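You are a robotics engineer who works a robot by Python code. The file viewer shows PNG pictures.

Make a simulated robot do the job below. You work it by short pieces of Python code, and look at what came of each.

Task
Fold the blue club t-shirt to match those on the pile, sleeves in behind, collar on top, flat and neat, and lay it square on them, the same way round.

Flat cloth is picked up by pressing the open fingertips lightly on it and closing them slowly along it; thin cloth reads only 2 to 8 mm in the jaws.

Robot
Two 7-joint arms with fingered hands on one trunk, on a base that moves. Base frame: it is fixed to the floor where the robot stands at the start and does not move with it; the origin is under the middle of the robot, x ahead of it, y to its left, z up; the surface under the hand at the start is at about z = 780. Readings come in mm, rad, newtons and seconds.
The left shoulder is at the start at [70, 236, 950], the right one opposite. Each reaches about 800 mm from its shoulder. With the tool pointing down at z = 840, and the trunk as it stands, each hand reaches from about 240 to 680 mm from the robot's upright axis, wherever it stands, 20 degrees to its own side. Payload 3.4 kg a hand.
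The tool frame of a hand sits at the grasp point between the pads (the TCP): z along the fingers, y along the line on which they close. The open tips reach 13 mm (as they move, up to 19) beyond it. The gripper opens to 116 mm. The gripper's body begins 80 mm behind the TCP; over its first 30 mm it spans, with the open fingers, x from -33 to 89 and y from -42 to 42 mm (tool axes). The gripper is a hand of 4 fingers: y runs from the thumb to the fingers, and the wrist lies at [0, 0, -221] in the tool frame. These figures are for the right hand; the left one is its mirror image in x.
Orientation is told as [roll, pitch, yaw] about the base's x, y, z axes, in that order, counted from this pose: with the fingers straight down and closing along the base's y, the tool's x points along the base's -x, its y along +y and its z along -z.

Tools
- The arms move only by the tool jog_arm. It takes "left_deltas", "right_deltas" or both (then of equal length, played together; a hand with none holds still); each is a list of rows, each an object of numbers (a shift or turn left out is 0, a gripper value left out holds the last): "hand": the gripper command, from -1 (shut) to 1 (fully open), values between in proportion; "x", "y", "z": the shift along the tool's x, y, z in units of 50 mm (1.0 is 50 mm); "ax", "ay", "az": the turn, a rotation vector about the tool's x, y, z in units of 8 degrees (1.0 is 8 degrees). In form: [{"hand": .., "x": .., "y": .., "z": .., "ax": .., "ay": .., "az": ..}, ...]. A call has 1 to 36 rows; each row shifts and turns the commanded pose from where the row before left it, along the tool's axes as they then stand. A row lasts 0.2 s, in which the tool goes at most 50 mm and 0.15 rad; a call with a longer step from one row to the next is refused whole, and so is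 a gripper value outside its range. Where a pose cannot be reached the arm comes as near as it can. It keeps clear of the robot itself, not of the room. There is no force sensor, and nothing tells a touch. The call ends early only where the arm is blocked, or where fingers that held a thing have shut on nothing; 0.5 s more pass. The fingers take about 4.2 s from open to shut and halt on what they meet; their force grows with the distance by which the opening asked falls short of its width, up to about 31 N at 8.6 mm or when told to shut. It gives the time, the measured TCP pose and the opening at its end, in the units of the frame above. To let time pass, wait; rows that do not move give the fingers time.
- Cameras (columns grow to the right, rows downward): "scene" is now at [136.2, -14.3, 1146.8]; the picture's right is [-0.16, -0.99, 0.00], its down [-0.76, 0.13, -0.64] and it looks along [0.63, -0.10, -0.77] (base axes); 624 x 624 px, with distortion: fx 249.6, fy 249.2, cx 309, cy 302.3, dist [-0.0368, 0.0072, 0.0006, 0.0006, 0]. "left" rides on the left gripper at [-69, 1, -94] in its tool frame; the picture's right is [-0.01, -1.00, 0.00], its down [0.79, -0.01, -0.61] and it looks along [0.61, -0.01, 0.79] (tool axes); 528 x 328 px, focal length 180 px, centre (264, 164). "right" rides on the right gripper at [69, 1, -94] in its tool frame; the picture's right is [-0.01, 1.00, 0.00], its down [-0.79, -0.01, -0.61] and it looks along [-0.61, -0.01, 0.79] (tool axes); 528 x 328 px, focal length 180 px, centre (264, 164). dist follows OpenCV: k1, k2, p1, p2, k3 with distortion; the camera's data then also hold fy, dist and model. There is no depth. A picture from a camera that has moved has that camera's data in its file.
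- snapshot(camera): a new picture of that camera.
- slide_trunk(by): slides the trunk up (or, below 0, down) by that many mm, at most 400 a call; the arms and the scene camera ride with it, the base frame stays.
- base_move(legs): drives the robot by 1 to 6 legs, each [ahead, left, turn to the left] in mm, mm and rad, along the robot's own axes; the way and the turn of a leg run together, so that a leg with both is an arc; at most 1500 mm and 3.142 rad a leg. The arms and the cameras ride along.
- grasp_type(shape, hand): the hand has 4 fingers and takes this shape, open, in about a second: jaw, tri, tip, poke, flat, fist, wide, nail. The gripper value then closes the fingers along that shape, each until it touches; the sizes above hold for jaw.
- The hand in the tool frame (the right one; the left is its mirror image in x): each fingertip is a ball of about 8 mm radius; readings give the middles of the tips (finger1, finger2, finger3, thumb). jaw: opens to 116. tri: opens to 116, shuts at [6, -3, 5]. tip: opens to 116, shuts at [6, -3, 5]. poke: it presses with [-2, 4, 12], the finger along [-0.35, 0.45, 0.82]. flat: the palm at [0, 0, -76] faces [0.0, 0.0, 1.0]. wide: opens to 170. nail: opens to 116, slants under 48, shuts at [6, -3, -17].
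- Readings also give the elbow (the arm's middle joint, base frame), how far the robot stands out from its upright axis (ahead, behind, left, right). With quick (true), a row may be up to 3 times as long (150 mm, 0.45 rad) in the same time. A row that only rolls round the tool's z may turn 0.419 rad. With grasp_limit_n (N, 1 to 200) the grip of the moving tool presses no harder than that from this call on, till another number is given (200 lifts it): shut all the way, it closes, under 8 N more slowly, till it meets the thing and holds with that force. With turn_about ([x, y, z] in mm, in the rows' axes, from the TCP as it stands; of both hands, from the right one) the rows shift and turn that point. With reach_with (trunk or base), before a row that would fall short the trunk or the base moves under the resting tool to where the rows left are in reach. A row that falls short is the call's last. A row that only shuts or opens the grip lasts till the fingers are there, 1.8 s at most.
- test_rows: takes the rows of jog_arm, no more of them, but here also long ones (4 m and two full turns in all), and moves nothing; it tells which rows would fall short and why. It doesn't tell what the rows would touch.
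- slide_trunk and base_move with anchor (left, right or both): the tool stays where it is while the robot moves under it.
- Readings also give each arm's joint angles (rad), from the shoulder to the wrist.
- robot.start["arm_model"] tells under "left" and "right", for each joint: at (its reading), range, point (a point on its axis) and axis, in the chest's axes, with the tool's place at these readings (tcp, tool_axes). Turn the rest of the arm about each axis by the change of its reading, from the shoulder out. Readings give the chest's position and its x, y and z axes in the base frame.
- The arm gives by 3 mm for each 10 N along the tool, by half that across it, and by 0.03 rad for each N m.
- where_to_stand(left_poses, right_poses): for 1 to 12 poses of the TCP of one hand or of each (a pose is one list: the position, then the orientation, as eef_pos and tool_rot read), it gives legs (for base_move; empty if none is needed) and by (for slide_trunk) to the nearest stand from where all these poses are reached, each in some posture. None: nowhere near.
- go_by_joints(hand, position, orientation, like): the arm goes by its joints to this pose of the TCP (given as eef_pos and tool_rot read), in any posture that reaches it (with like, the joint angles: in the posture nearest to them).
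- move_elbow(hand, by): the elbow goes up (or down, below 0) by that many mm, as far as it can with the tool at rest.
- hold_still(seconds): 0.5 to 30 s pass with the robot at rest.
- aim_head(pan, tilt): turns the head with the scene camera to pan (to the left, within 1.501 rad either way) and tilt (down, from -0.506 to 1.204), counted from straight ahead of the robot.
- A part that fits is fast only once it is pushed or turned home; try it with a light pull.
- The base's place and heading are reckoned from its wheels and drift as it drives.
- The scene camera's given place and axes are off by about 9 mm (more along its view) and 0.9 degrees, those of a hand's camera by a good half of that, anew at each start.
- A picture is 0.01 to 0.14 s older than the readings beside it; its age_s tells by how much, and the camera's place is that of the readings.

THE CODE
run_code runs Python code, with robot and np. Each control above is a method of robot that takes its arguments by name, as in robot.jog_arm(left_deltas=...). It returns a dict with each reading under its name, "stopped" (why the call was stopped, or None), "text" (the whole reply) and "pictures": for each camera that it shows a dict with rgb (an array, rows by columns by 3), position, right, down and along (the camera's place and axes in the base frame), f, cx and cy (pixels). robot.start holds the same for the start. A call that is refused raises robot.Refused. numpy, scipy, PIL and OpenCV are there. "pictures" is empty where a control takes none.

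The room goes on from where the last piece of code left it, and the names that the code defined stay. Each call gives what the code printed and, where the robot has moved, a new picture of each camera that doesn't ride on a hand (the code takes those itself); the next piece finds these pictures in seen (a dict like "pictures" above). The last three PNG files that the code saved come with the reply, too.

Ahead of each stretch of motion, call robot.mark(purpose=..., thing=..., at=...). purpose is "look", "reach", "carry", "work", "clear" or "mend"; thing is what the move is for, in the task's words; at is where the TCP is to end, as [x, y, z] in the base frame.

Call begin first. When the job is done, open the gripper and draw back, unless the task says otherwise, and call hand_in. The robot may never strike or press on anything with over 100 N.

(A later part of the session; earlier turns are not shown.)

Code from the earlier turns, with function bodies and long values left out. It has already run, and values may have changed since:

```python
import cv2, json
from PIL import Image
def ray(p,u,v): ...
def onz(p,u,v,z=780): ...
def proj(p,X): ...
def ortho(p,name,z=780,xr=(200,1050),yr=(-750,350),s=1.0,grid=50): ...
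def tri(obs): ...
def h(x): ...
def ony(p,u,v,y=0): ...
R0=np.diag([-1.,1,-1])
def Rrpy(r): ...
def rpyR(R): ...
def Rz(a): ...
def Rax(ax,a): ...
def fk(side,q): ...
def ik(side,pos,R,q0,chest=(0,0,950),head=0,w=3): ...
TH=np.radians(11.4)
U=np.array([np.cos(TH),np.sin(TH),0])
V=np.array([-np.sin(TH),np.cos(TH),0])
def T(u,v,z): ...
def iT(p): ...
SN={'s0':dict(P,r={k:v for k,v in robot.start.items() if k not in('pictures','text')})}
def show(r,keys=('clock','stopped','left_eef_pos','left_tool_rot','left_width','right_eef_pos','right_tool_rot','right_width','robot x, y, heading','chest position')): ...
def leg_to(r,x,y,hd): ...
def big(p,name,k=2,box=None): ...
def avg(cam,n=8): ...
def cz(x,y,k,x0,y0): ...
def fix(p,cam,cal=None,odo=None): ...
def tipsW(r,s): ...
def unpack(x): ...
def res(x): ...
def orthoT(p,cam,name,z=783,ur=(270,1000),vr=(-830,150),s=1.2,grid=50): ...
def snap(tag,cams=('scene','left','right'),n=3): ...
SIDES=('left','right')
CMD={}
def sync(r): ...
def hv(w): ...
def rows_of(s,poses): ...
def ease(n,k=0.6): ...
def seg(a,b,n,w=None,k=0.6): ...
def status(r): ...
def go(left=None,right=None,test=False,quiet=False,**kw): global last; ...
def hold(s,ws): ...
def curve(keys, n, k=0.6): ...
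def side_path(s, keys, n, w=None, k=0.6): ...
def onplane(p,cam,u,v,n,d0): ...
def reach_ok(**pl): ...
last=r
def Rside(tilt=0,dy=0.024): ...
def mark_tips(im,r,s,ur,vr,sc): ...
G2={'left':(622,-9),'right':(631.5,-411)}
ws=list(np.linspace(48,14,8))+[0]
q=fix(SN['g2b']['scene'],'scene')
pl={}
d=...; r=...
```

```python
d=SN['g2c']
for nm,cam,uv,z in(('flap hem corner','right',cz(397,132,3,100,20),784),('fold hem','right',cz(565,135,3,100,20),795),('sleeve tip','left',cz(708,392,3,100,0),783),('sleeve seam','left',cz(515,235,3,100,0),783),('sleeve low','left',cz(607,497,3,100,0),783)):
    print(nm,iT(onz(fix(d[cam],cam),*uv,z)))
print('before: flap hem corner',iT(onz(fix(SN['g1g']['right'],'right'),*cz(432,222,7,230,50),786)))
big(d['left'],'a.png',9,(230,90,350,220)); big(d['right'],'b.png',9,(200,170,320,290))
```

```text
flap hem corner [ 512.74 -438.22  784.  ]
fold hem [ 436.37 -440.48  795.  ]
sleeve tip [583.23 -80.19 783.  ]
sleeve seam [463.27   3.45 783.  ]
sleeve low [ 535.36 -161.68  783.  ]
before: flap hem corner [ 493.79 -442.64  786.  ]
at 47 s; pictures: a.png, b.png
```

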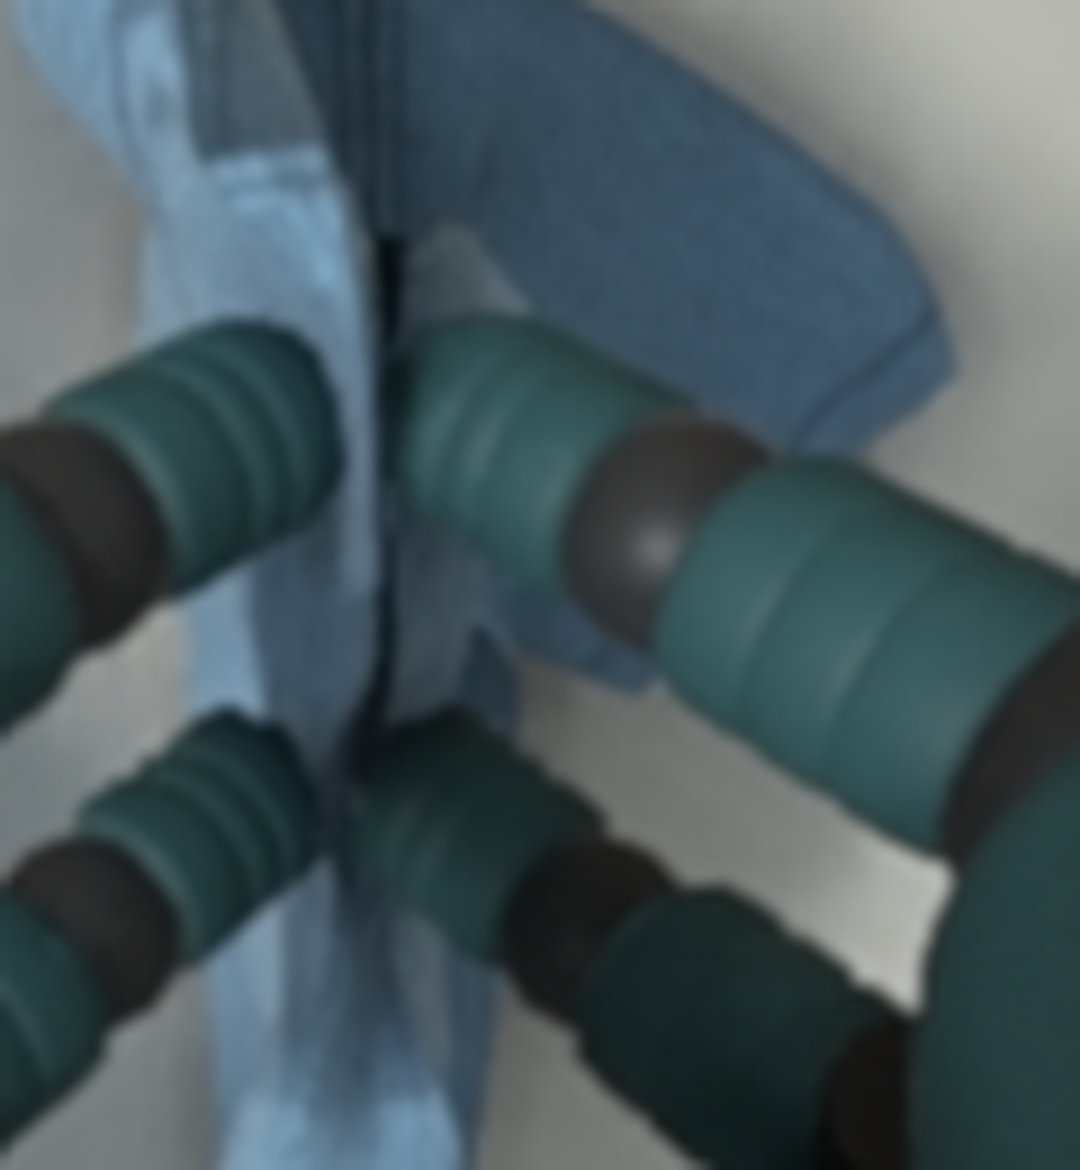

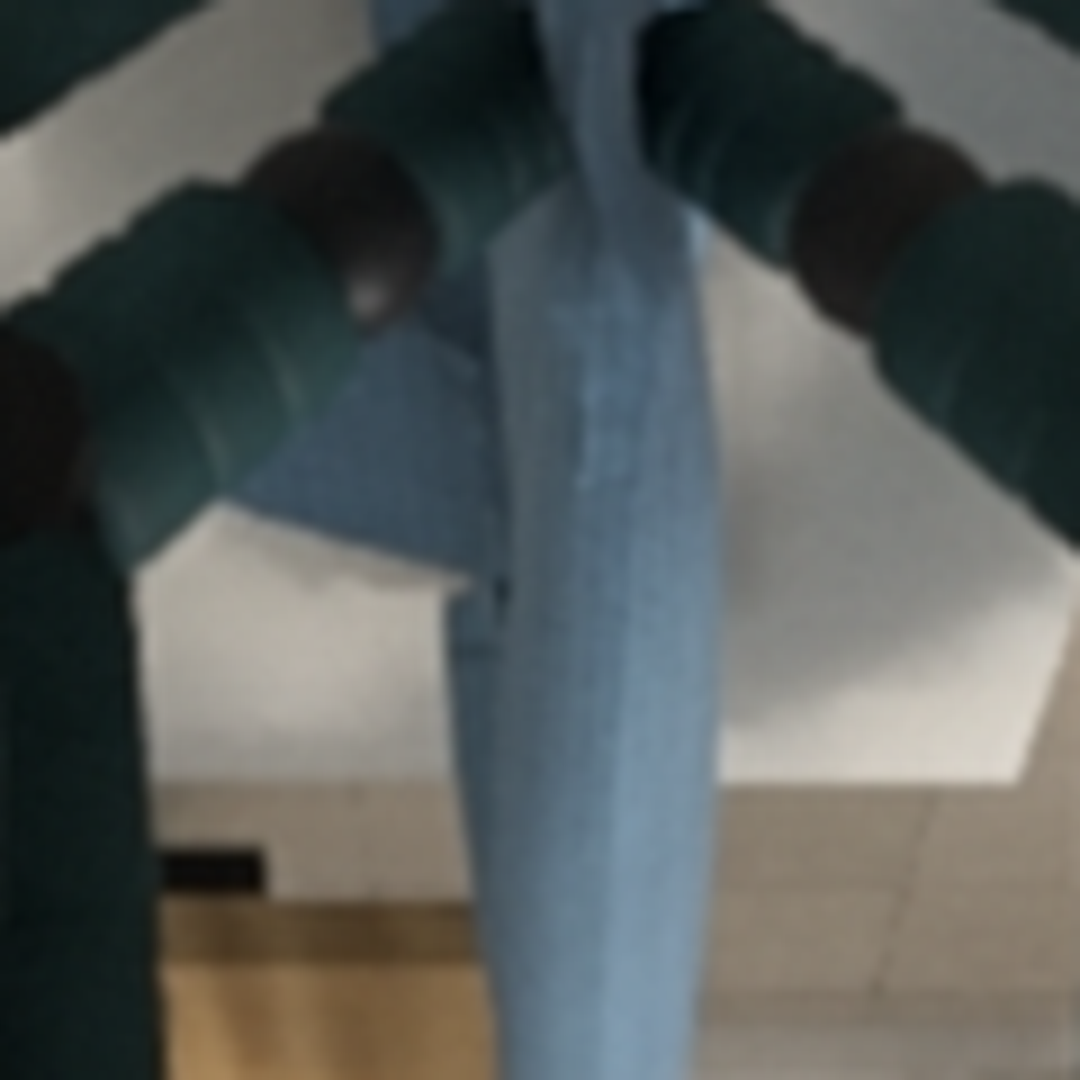

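```python
pl={}
for s,ue in(('left',606),('right',624)):
    u,v,z=iT(CMD[s][0]); u0=u-25
    a=side_path(s,[(u,v,z,0),(u0,v,z+7,0)],2,k=0)
    L_=ue-u0
    b=side_path(s,[(u0,v,z+7,0),(u0+.14*L_,v,958,-4),(u0+.48*L_,v,898,-15),(u0+.80*L_,v,838,-27),(ue,v,801,-33)],12,k=0.3)
    pl[s]=a+b
if reach_ok(**pl):
    r=go(**pl)
    d=snap('g2d'); big(d['left'],'a.png',2);big(d['right'],'b.png',2); orthoT(d['scene'],'scene','c.png',z=790,ur=(350,750),vr=(-520,120),s=1.8)
```

```text
t 52.6 stopped None
left uvz [606.69  -6.95 801.  ] err [0.69 0.05 0.  ] rot err [-0.1   0.16 -0.05] w 12.5
   tips [[-18.6, 6.8, 2.1], [19.0, 8.2, 1.6], [19.5, -8.6, 2.1], [-18.9, -9.7, 2.2]] tip z [795.19 795.92 786.3  786.08] q [1.602, 0.4, -1.962, 0.951, -1.044, 1.791, 0.522]
right uvz [ 625.47 -413.18  800.2 ] err [ 1.47 -0.18 -0.8 ] rot err [-0.01  0.3  -0.16] w 11.2
   tips [[19.4, 8.1, 1.9], [-18.8, 9.2, 2.0], [-18.8, -7.8, 2.7], [19.0, -8.9, 1.8]] tip z [794.79 795.84 785.93 785.55] q [1.566, 0.318, -1.953, 0.754, -1.065, 1.841, 0.379]
chest [ 126.39 -206.96 1070.2 ] [165.9, -179.9, 0.199]
at 53 s; pictures: scene, a.png, b.png, c.png
```

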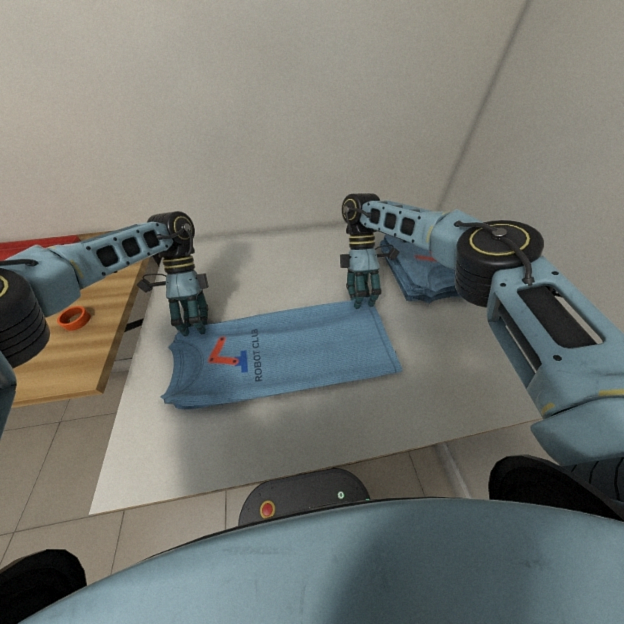

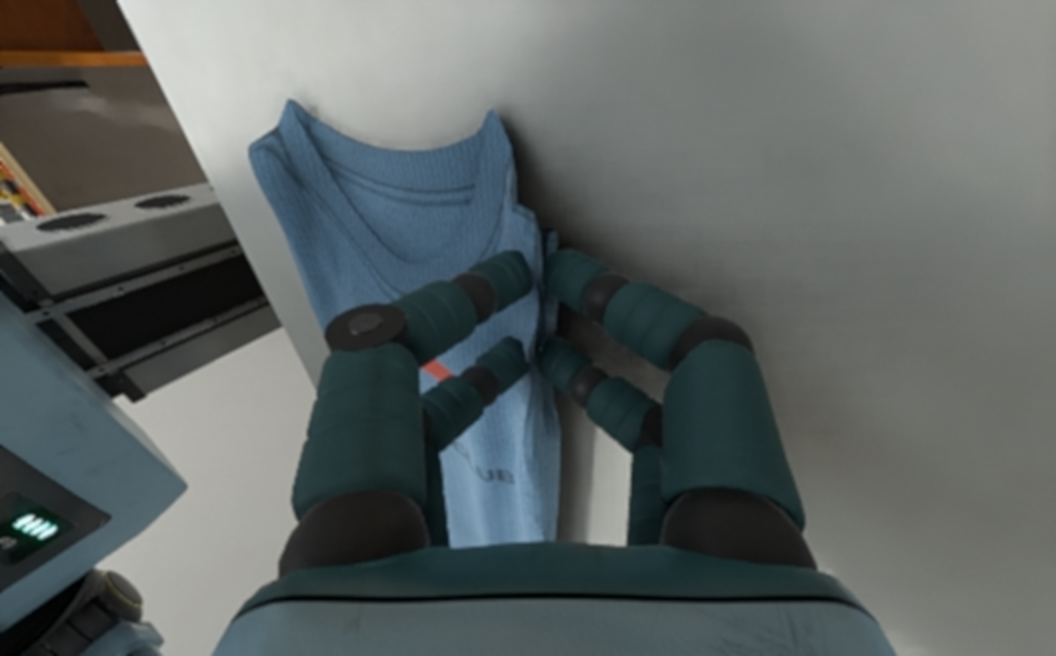

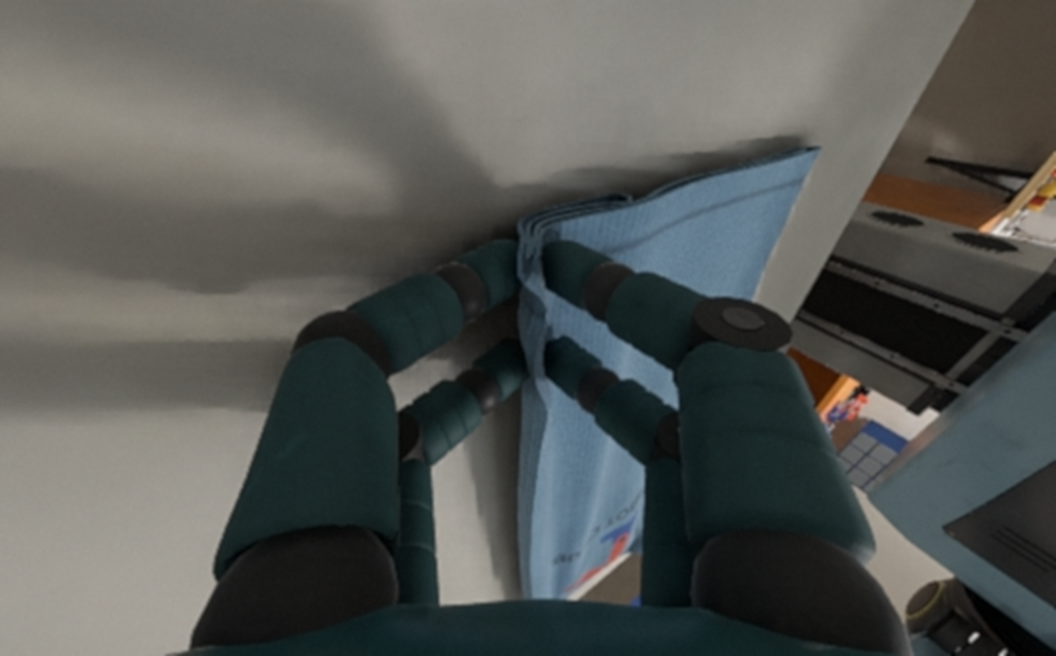

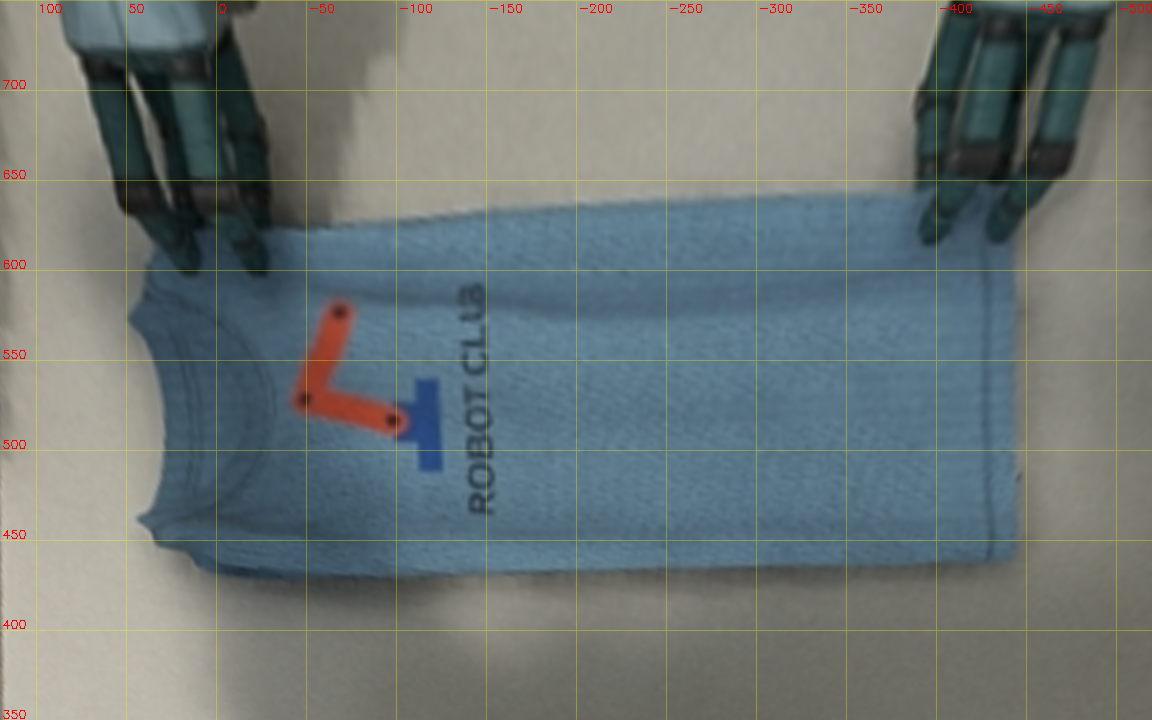

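```python
pl={}
for s,sg in(('left',-1),('right',1)):
    u,v,z=iT(CMD[s][0])
    a=seg(CMD[s],(T(u+2,v,z+5),Rside(-31)),5,w=30,k=0)
    b=side_path(s,[(u+2,v,z+5,-31),(u+17,v,z+17,-22),(u+24,v,z+42,-12),(u+12,v+sg*15,875,0)],8,k=0.4)
    b=[(p,R,30 if i<2 else 64) for i,(p,R,w) in enumerate(b)]
    pl[s]=a+b
if reach_ok(**pl):
    robot.mark(purpose='clear',thing='blue club t-shirt, far fold',at=pl['right'][-1][0].round().tolist())
    r=go(**pl); print(r['stands out'])
    d=snap('g2e'); big(d['left'],'a.png',2);big(d['right'],'b.png',2); orthoT(d['scene'],'scene','c.png',z=790,ur=(350,750),vr=(-520,120),s=1.8)
```

```text
t 55.9 stopped None
left uvz [619.22 -22.23 874.8 ] err [ 1.22 -0.23 -0.2 ] rot err [ 0.   -0.   -0.16] w 63.8
   tips [[-19.8, 39.6, 5.1], [18.6, 40.7, 4.6], [18.5, -40.2, 3.6], [-19.1, -39.7, 4.6]] tip z [861.7 862.2 863.2 862.2] q [1.934, 0.731, -1.955, 1.688, -1.321, 1.408, 0.902]
right uvz [ 637.05 -397.76  874.4 ] err [ 1.05  0.24 -0.6 ] rot err [ 0.14 -0.09  0.01] w 63.5
   tips [[19.6, 40.5, 4.8], [-18.8, 39.3, 5.2], [-18.8, -39.2, 5.2], [19.1, -39.0, 4.0]] tip z [861.48 861.16 861.32 862.44] q [1.894, 0.714, -1.922, 1.602, -1.333, 1.428, 0.805]
chest [ 126.15 -207.12 1070.9 ] [166.0, -179.9, 0.199]
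[580.0, 260.0, 470.0, 470.0]
at 56 s; pictures: scene, a.png, b.png, c.png
```

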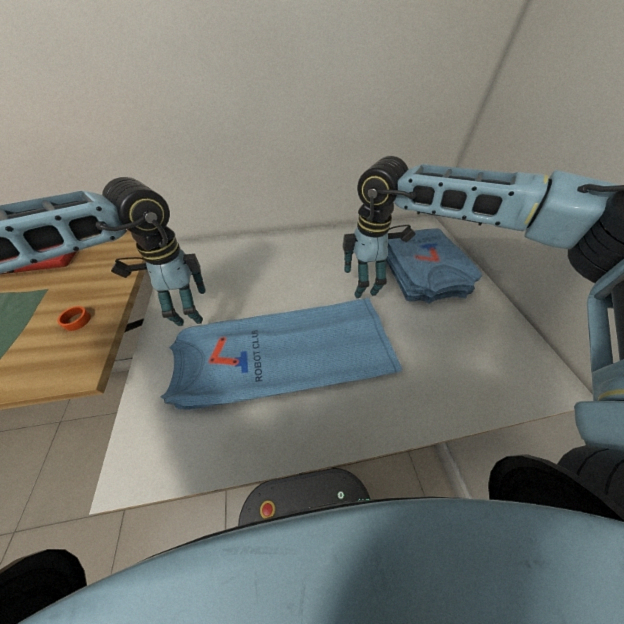

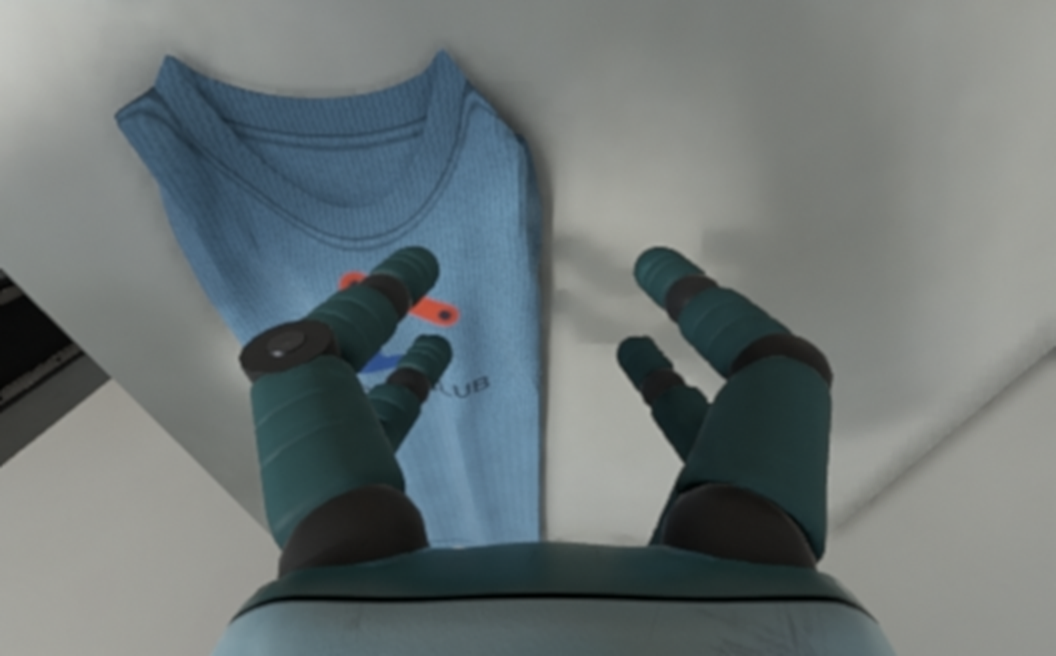

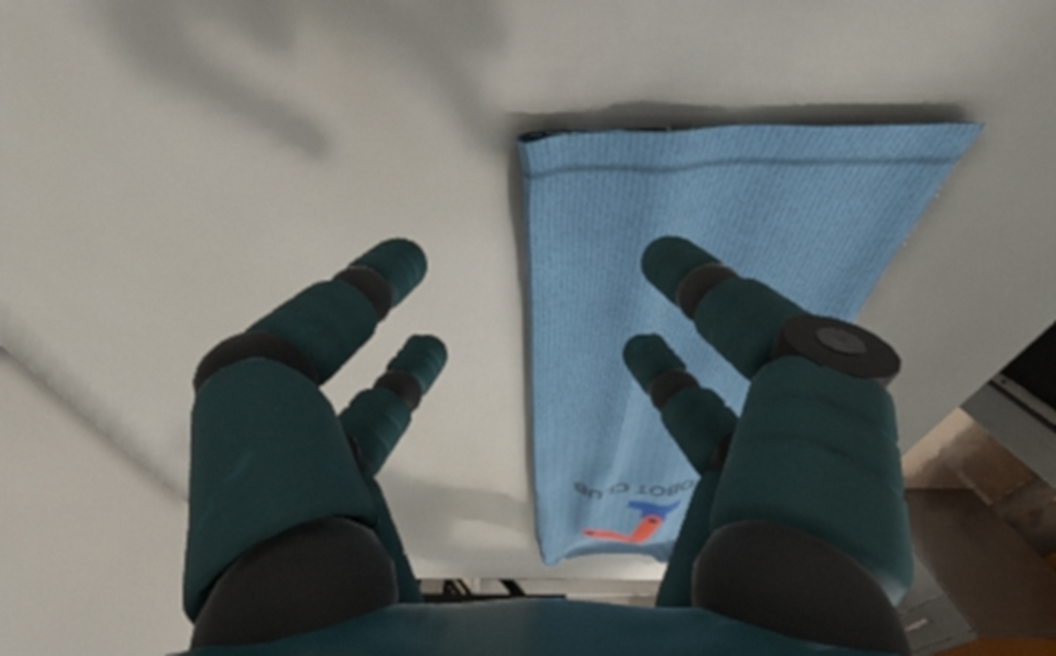

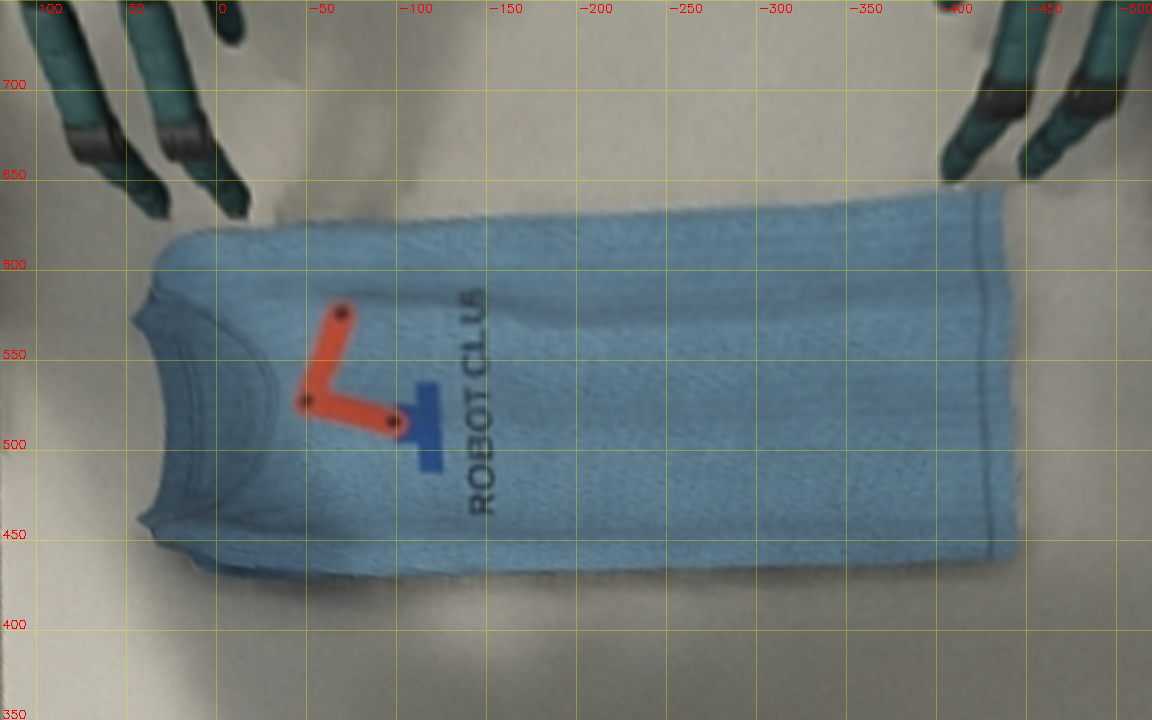

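```python
d=snap('g2e',n=8)
big(d['scene'],'a.png',9,(150,305,290,425)); big(d['left'],'b.png',5,(40,10,290,230)); big(d['scene'],'c.png',7,(330,145,500,315))
```

```text
at 56 s; pictures: a.png, b.png, c.png
```

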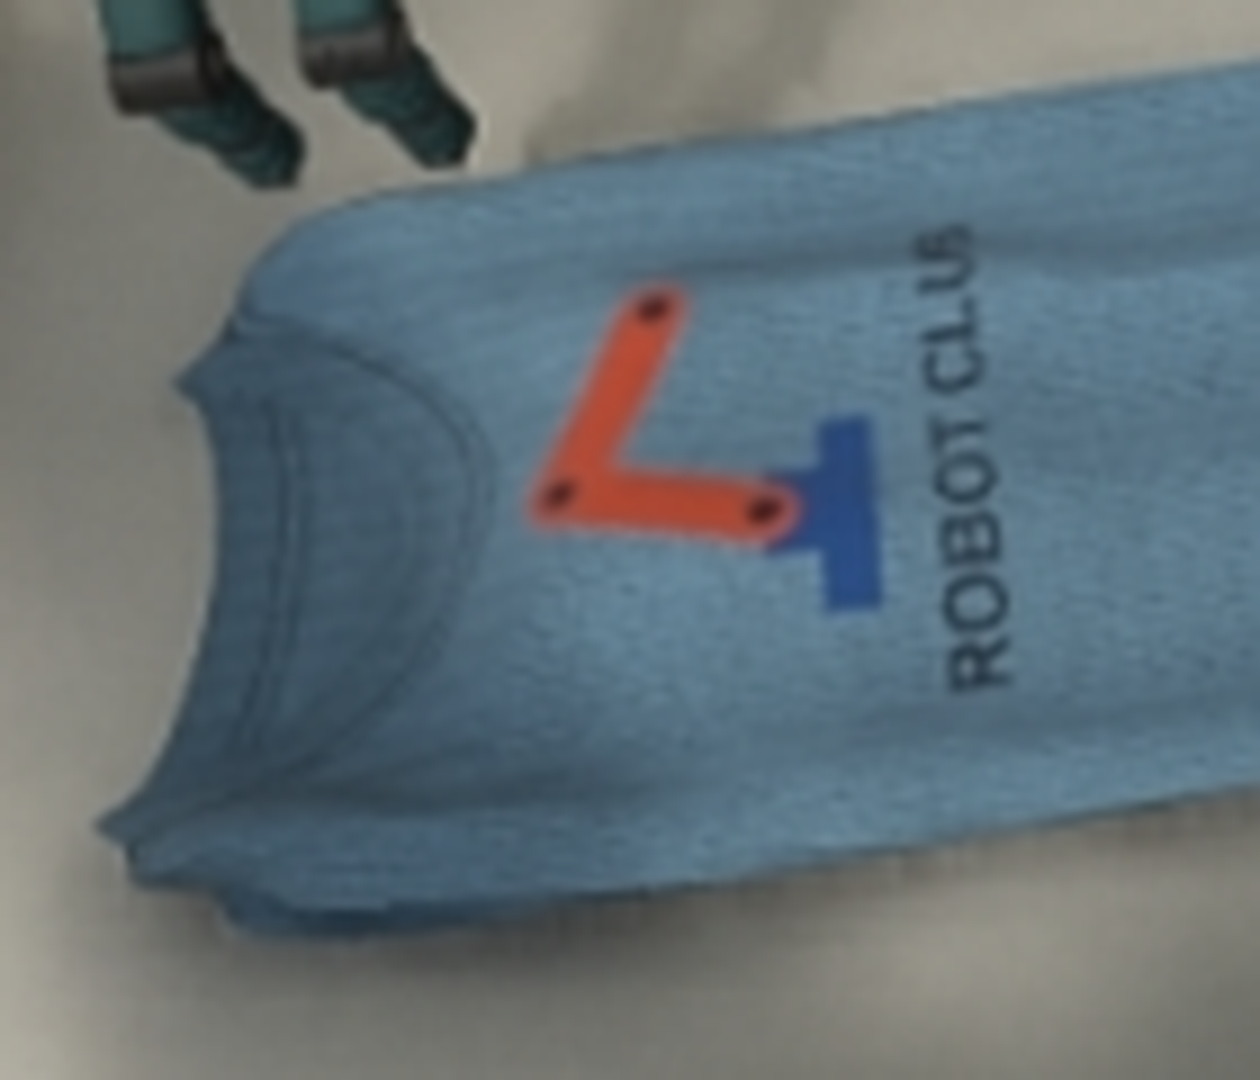

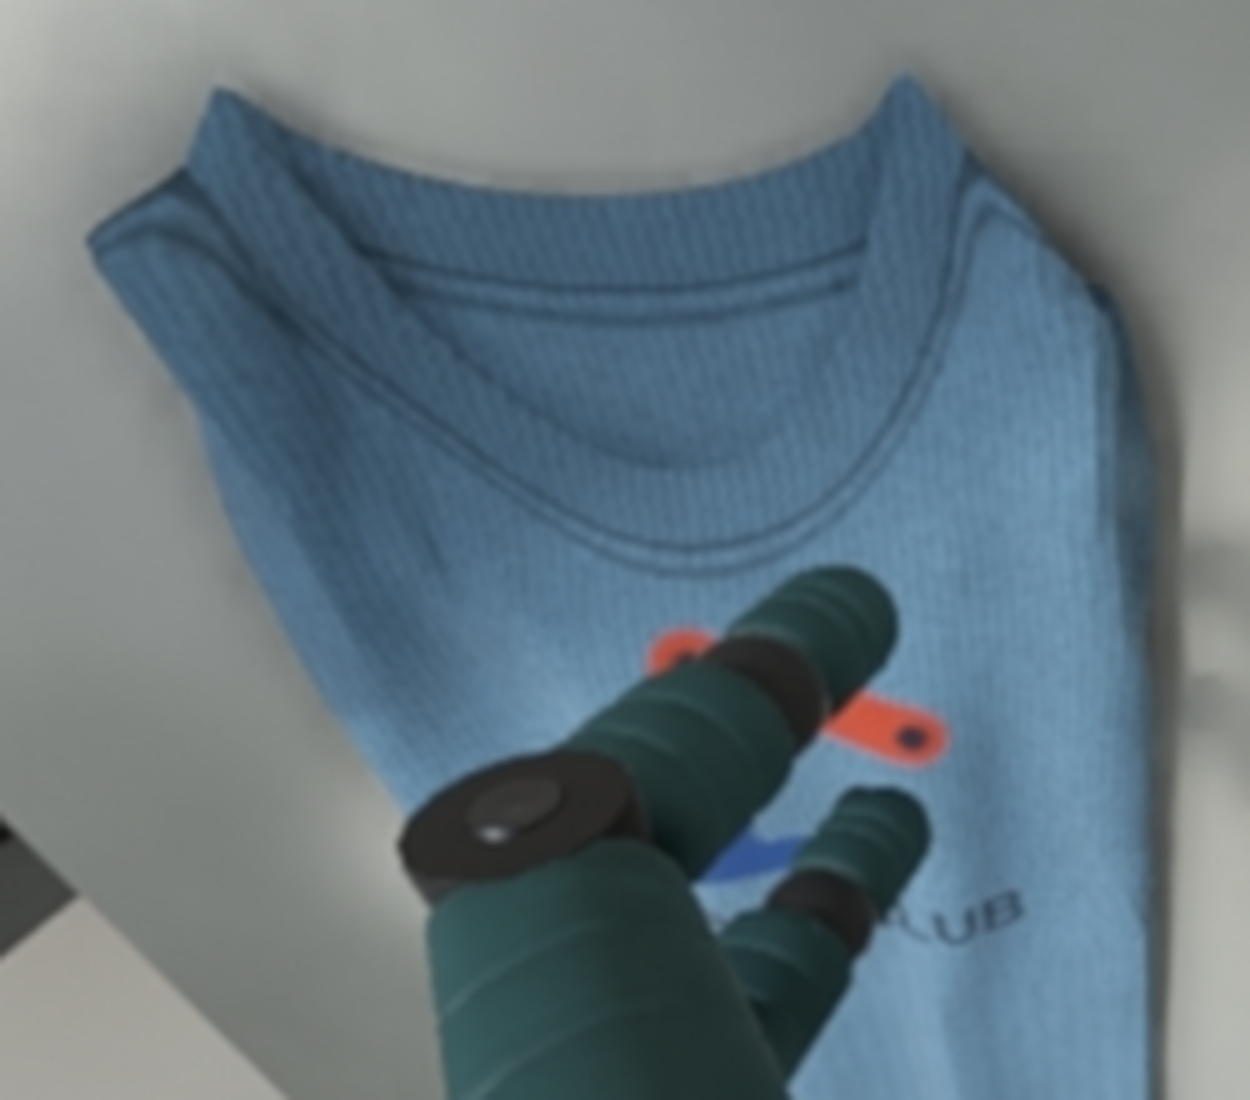

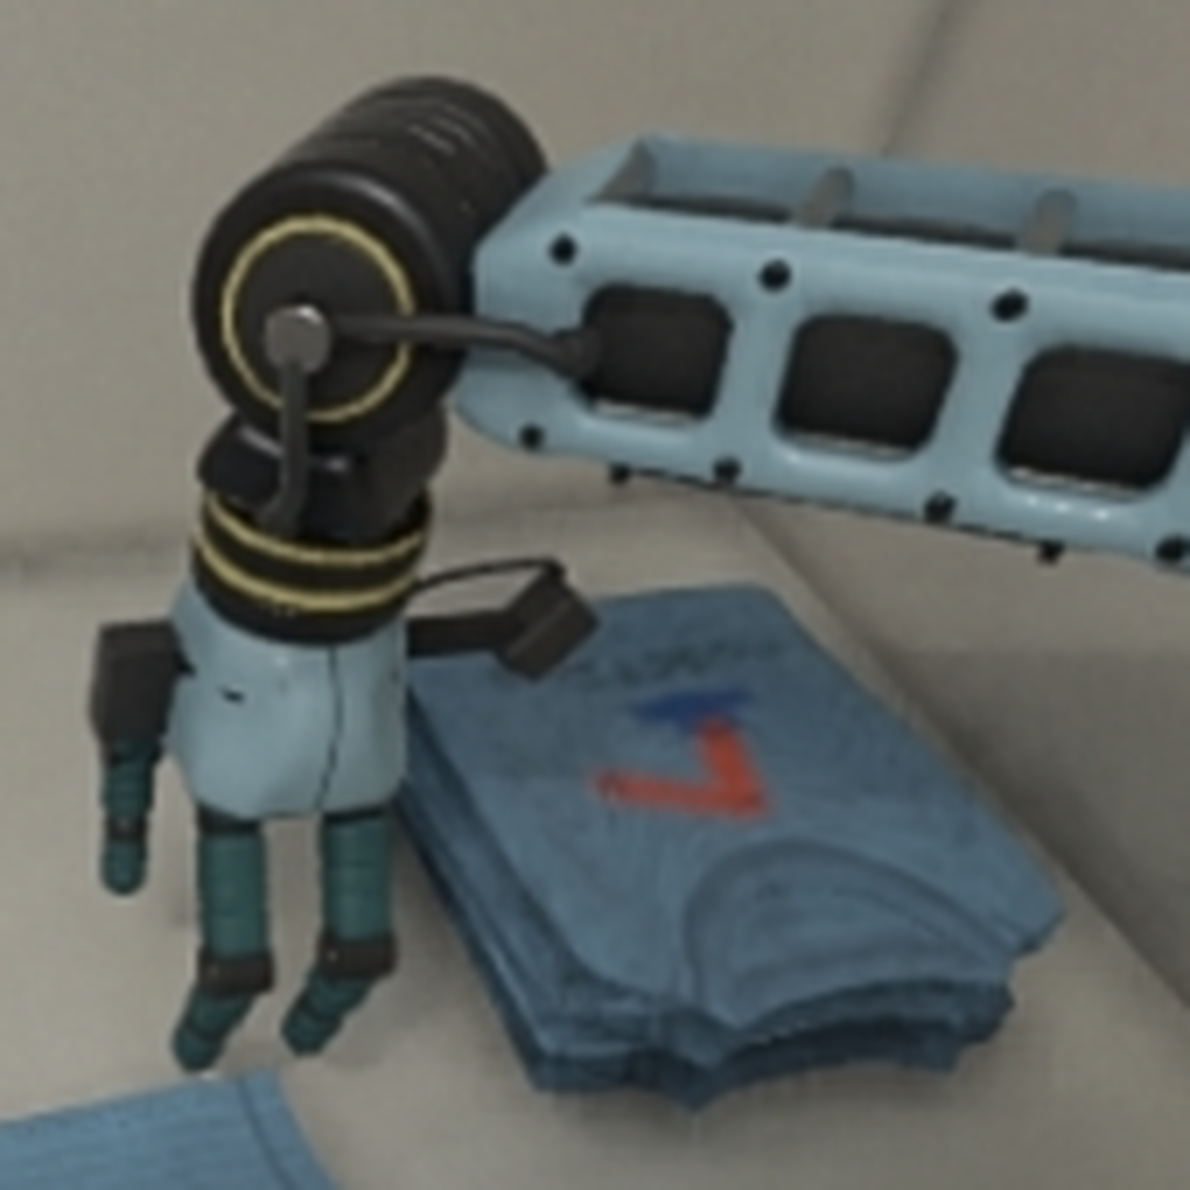

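```python
S_,L_,R_=[fix(d[c],c) for c in('scene','left','right')]
for nm,a,b in(('near shoulder',(135,885),(85,238)),('near collar',(93,826),(220,87)),('far collar',(173,384),(908,70)),('logo tip',(653,308),(912,738)),('logo elbow',(558,493),(686,663)),('near neck',(125,848),(185,168))):
    X,e=tri([(S_,*cz(*a,9,150,305)),(L_,*cz(*b,5,40,10))]); print(nm,iT(X),e)
Rr=Rrpy(last['right_tool_rot']); p0=np.array(last['right_eef_pos'])
for nm,uv,y in(('cam outer',(598,622),10),('thumb block',(92,700),-20),('wrist left',(192,300),45)):
    X=onplane(d['scene'],'scene',*cz(*uv,7,330,145),Rr[:,1],p0@Rr[:,1]+y); print(nm,Rr.T@(X-p0))
for uv in((735,500),(900,680),(1185,990)): print('wall foot',iT(onz(S_,*cz(*uv,7,330,145),779.5)))
print('table corner',iT(onz(fix(SN['g2c']['scene'],'scene'),598,403,779.5)), iT(onz(fix(SN['s2']['scene'],'scene'),h(1126),h(722),779.5)), iT(onz(fix(SN['s2']['right'],'right'),h(122),h(34),779.5)))
for uv in((165,135),(215,210),(258,283)): print('wall foot R',iT(onz(fix(SN['s2']['right'],'right'),h(uv[0]),h(uv[1]),779.5)))
for nm,uv in(('NR',(1063,915)),('FR',(770,588)),('NL',(580,965)),('c1',(740,1030)),('c2',(1010,985)),('elbow',(752,800)),('tip',(615,788))): print('pile',nm,iT(onz(S_,*cz(*uv,7,330,145),830)))
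big(SN['g2d']['left'],'a.png',4,(0,0,220,328)); big(SN['g2d']['right'],'b.png',4,(350,20,528,328))
```

```text
near shoulder [442.95  26.37 801.7 ] [[0.4, -0.1], [-0.9, -0.7]]
near collar [464.06  46.59 784.9 ] [[0.3, -0.1], [-0.7, -0.6]]
far collar [578.66  51.85 780.2 ] [[0.3, -0.2], [-0.6, -0.9]]
logo tip [568.66 -73.14 802.1 ] [[0.1, -0.1], [-0.2, -0.2]]
logo elbow [521.11 -53.97 802.1 ] [[0.0, -0.0], [-0.1, -0.1]]
near neck [455.85  35.7  790.5 ] [[0.4, -0.1], [-0.9, -0.8]]
cam outer [  87.51   10.   -118.71]
thumb block [-47.05 -20.   -85.6 ]
wrist left [ -62.13   45.   -237.63]
wall foot [1001.42 -811.59  779.5 ]
wall foot [ 843.79 -815.35  779.5 ]
wall foot [ 638.5 -822.2  779.5]
table corner [ 309.81 -818.58  779.5 ] [ 308.85 -821.17  779.5 ] [ 310.   -818.56  779.5 ]
wall foot R [ 403.7  -832.16  779.5 ]
wall foot R [ 494.3  -820.75  779.5 ]
wall foot R [ 607.86 -815.24  779.5 ]
pile NR [ 642.09 -738.47  830.  ]
pile FR [ 855.48 -731.51  830.  ]
pile NL [ 644.41 -544.05  830.  ]
pile c1 [ 606.09 -587.12  830.  ]
pile c2 [ 611.74 -696.75  830.  ]
pile elbow [ 720.24 -651.44  830.  ]
pile tip [ 734.85 -599.69  830.  ]
at 56 s; pictures: a.png, b.png
```

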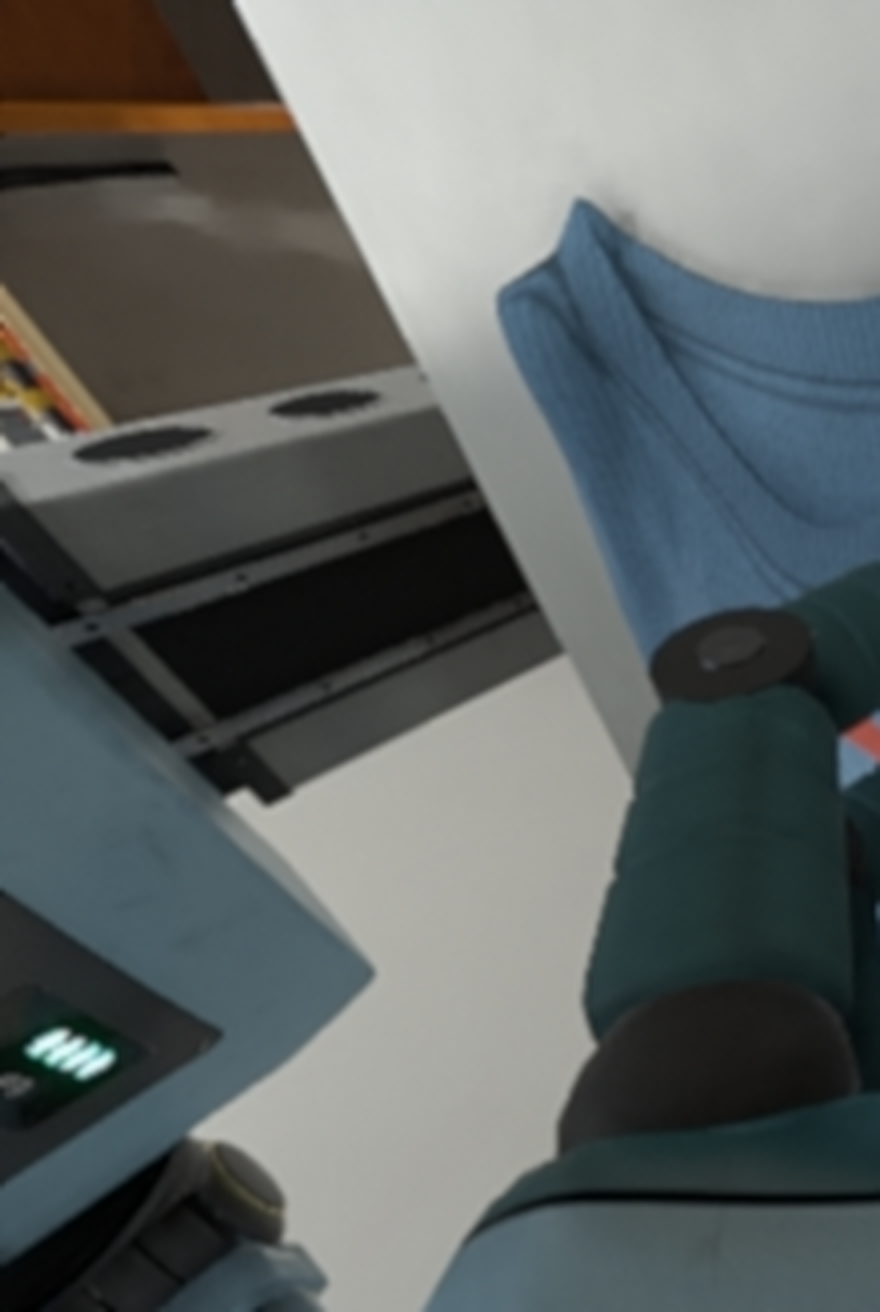

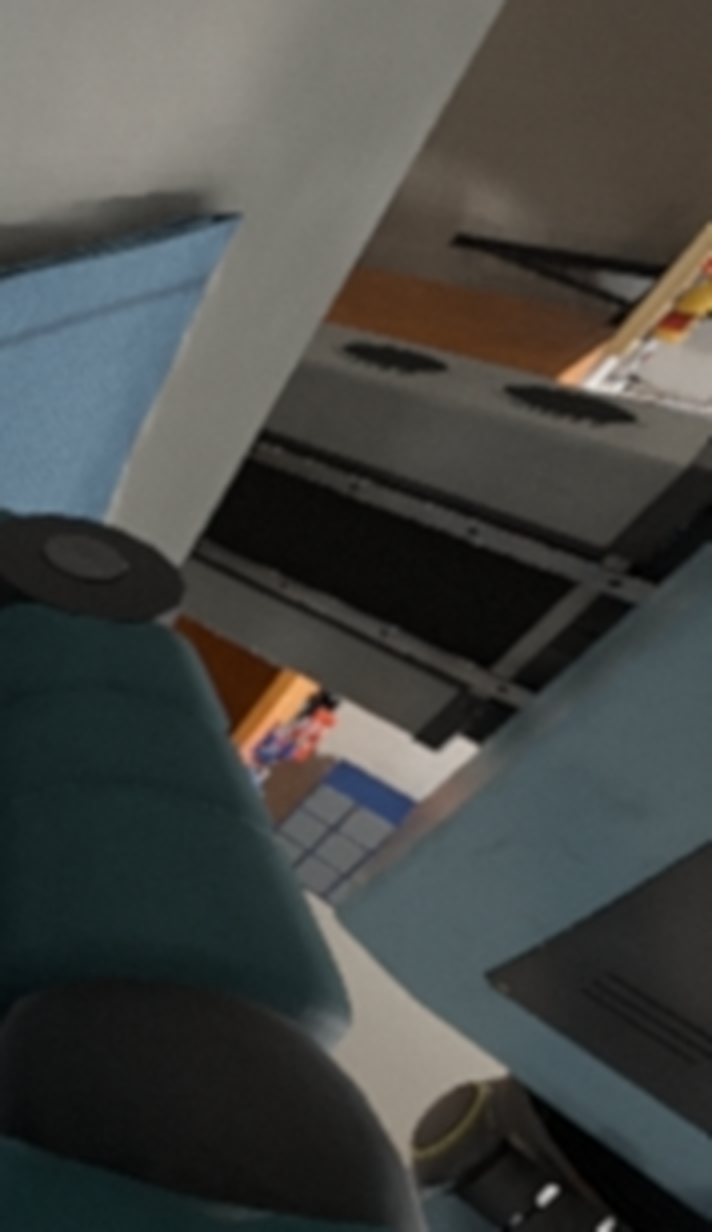

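```python
Ld,Rd=fix(SN['g2d']['left'],'left'),fix(SN['g2d']['right'],'right')
for a,b in(((92,627),(503,688)),((207,741),(616,581)),((241,577),(386,631))):
    X,e=tri([(Ld,*cz(*a,4,0,0)),(Rd,*cz(*b,4,350,20))]); print('rail',iT(X)-[125.5,-207,0],e)
for uv in((375,972),(222,1037)): print('chest',iT(onplane(SN['g2d']['left'],'left',*cz(*uv,4,0,0),U,125.5+135))-[125.5,-207,0])
print('carriage',iT(onplane(SN['g2d']['left'],'left',*cz(293,793,4,0,0),V,-207-95))-[125.5,-207,0])
def Rpile(tilt,roll=0,yaw=0): # tilt>0 fingers point away; roll>0 wrist leans to the left
    return Rz(yaw)@Rax(U,-np.radians(roll))@Rax(V,-np.radians(tilt))@Rz(TH+np.pi/2)@R0
for ua,va,ph,czz in((230,-400,-10,1070),(230,-400,-15,1070),(250,-400,-15,1070),(250,-380,-20,1070),(260,-400,-15,1100)):
    out=[]
    for s,v,rl in(('left',-572,8),('right',-700,3)):
        for t in range(-20,45,2):
            q,e,er=ik(s,T(835,v,857),Rpile(t,rl),np.array(last[s+'_joint angles']),T(ua,va,czz),TH+np.radians(ph),w=1)
            if e<0.5 and er<0.003 and q[3]>0.35: break
        J=fk(s,q)[2]@Rz(np.radians(ph)).T+[ua,va,czz]
        out.append((s,t,q.round(2).tolist(),J[1].round().tolist(),J[3].round().tolist()))
    print(ua,va,ph,czz); [print('  ',o) for o in out]
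```

```text
rail [-57.14  40.1  903.3 ] [[0.6, -0.2], [0.4, 0.2]]
rail [-55.9 -43.8 902.9] [[0.3, -0.2], [0.3, 0.1]]
rail [-58.93  39.84 843.  ] [[0.4, -0.2], [0.3, 0.1]]
chest [135.   -96.36 914.25]
chest [135.   -76.67 964.49]
carriage [-45.46 -95.   891.29]
230 -400 -10 1070
   ('left', 14, [1.66, -0.26, -1.9, 0.5, -1.33, 1.23, 0.95], [338.0, -179.0, 1070.0], [574.0, -319.0, 1086.0])
   ('right', 2, [1.66, 0.15, -1.89, 0.5, -1.31, 1.48, 0.15], [256.0, -644.0, 1070.0], [523.0, -706.0, 1088.0])
230 -400 -15 1070
   ('left', 6, [1.65, -0.17, -1.86, 0.45, -1.25, 1.34, 0.86], [357.0, -189.0, 1070.0], [593.0, -329.0, 1084.0])
   ('right', 8, [1.67, 0.08, -1.88, 0.54, -1.34, 1.37, 0.18], [235.0, -645.0, 1070.0], [501.0, -712.0, 1088.0])
250 -400 -15 1070
   ('left', 0, [1.63, -0.21, -1.83, 0.36, -1.2, 1.43, 0.81], [377.0, -189.0, 1070.0], [608.0, -338.0, 1080.0])
   ('right', 2, [1.66, 0.05, -1.88, 0.47, -1.31, 1.49, 0.14], [255.0, -645.0, 1070.0], [523.0, -703.0, 1086.0])
250 -380 -20 1070
   ('left', -2, [1.64, -0.09, -1.83, 0.46, -1.18, 1.44, 0.87], [395.0, -181.0, 1070.0], [630.0, -323.0, 1083.0])
   ('right', 8, [1.65, -0.0, -1.87, 0.47, -1.33, 1.38, 0.1], [233.0, -625.0, 1070.0], [500.0, -691.0, 1085.0])
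260 -400 -15 1100
   ('left', -2, [1.58, -0.19, -1.84, 0.41, -1.2, 1.4, 0.83], [387.0, -189.0, 1100.0], [621.0, -333.0, 1097.0])
   ('right', 0, [1.62, 0.07, -1.89, 0.52, -1.32, 1.46, 0.16], [265.0, -645.0, 1100.0], [532.0, -709.0, 1104.0])
at 56 s; pictures: none, as the robot has not moved
```

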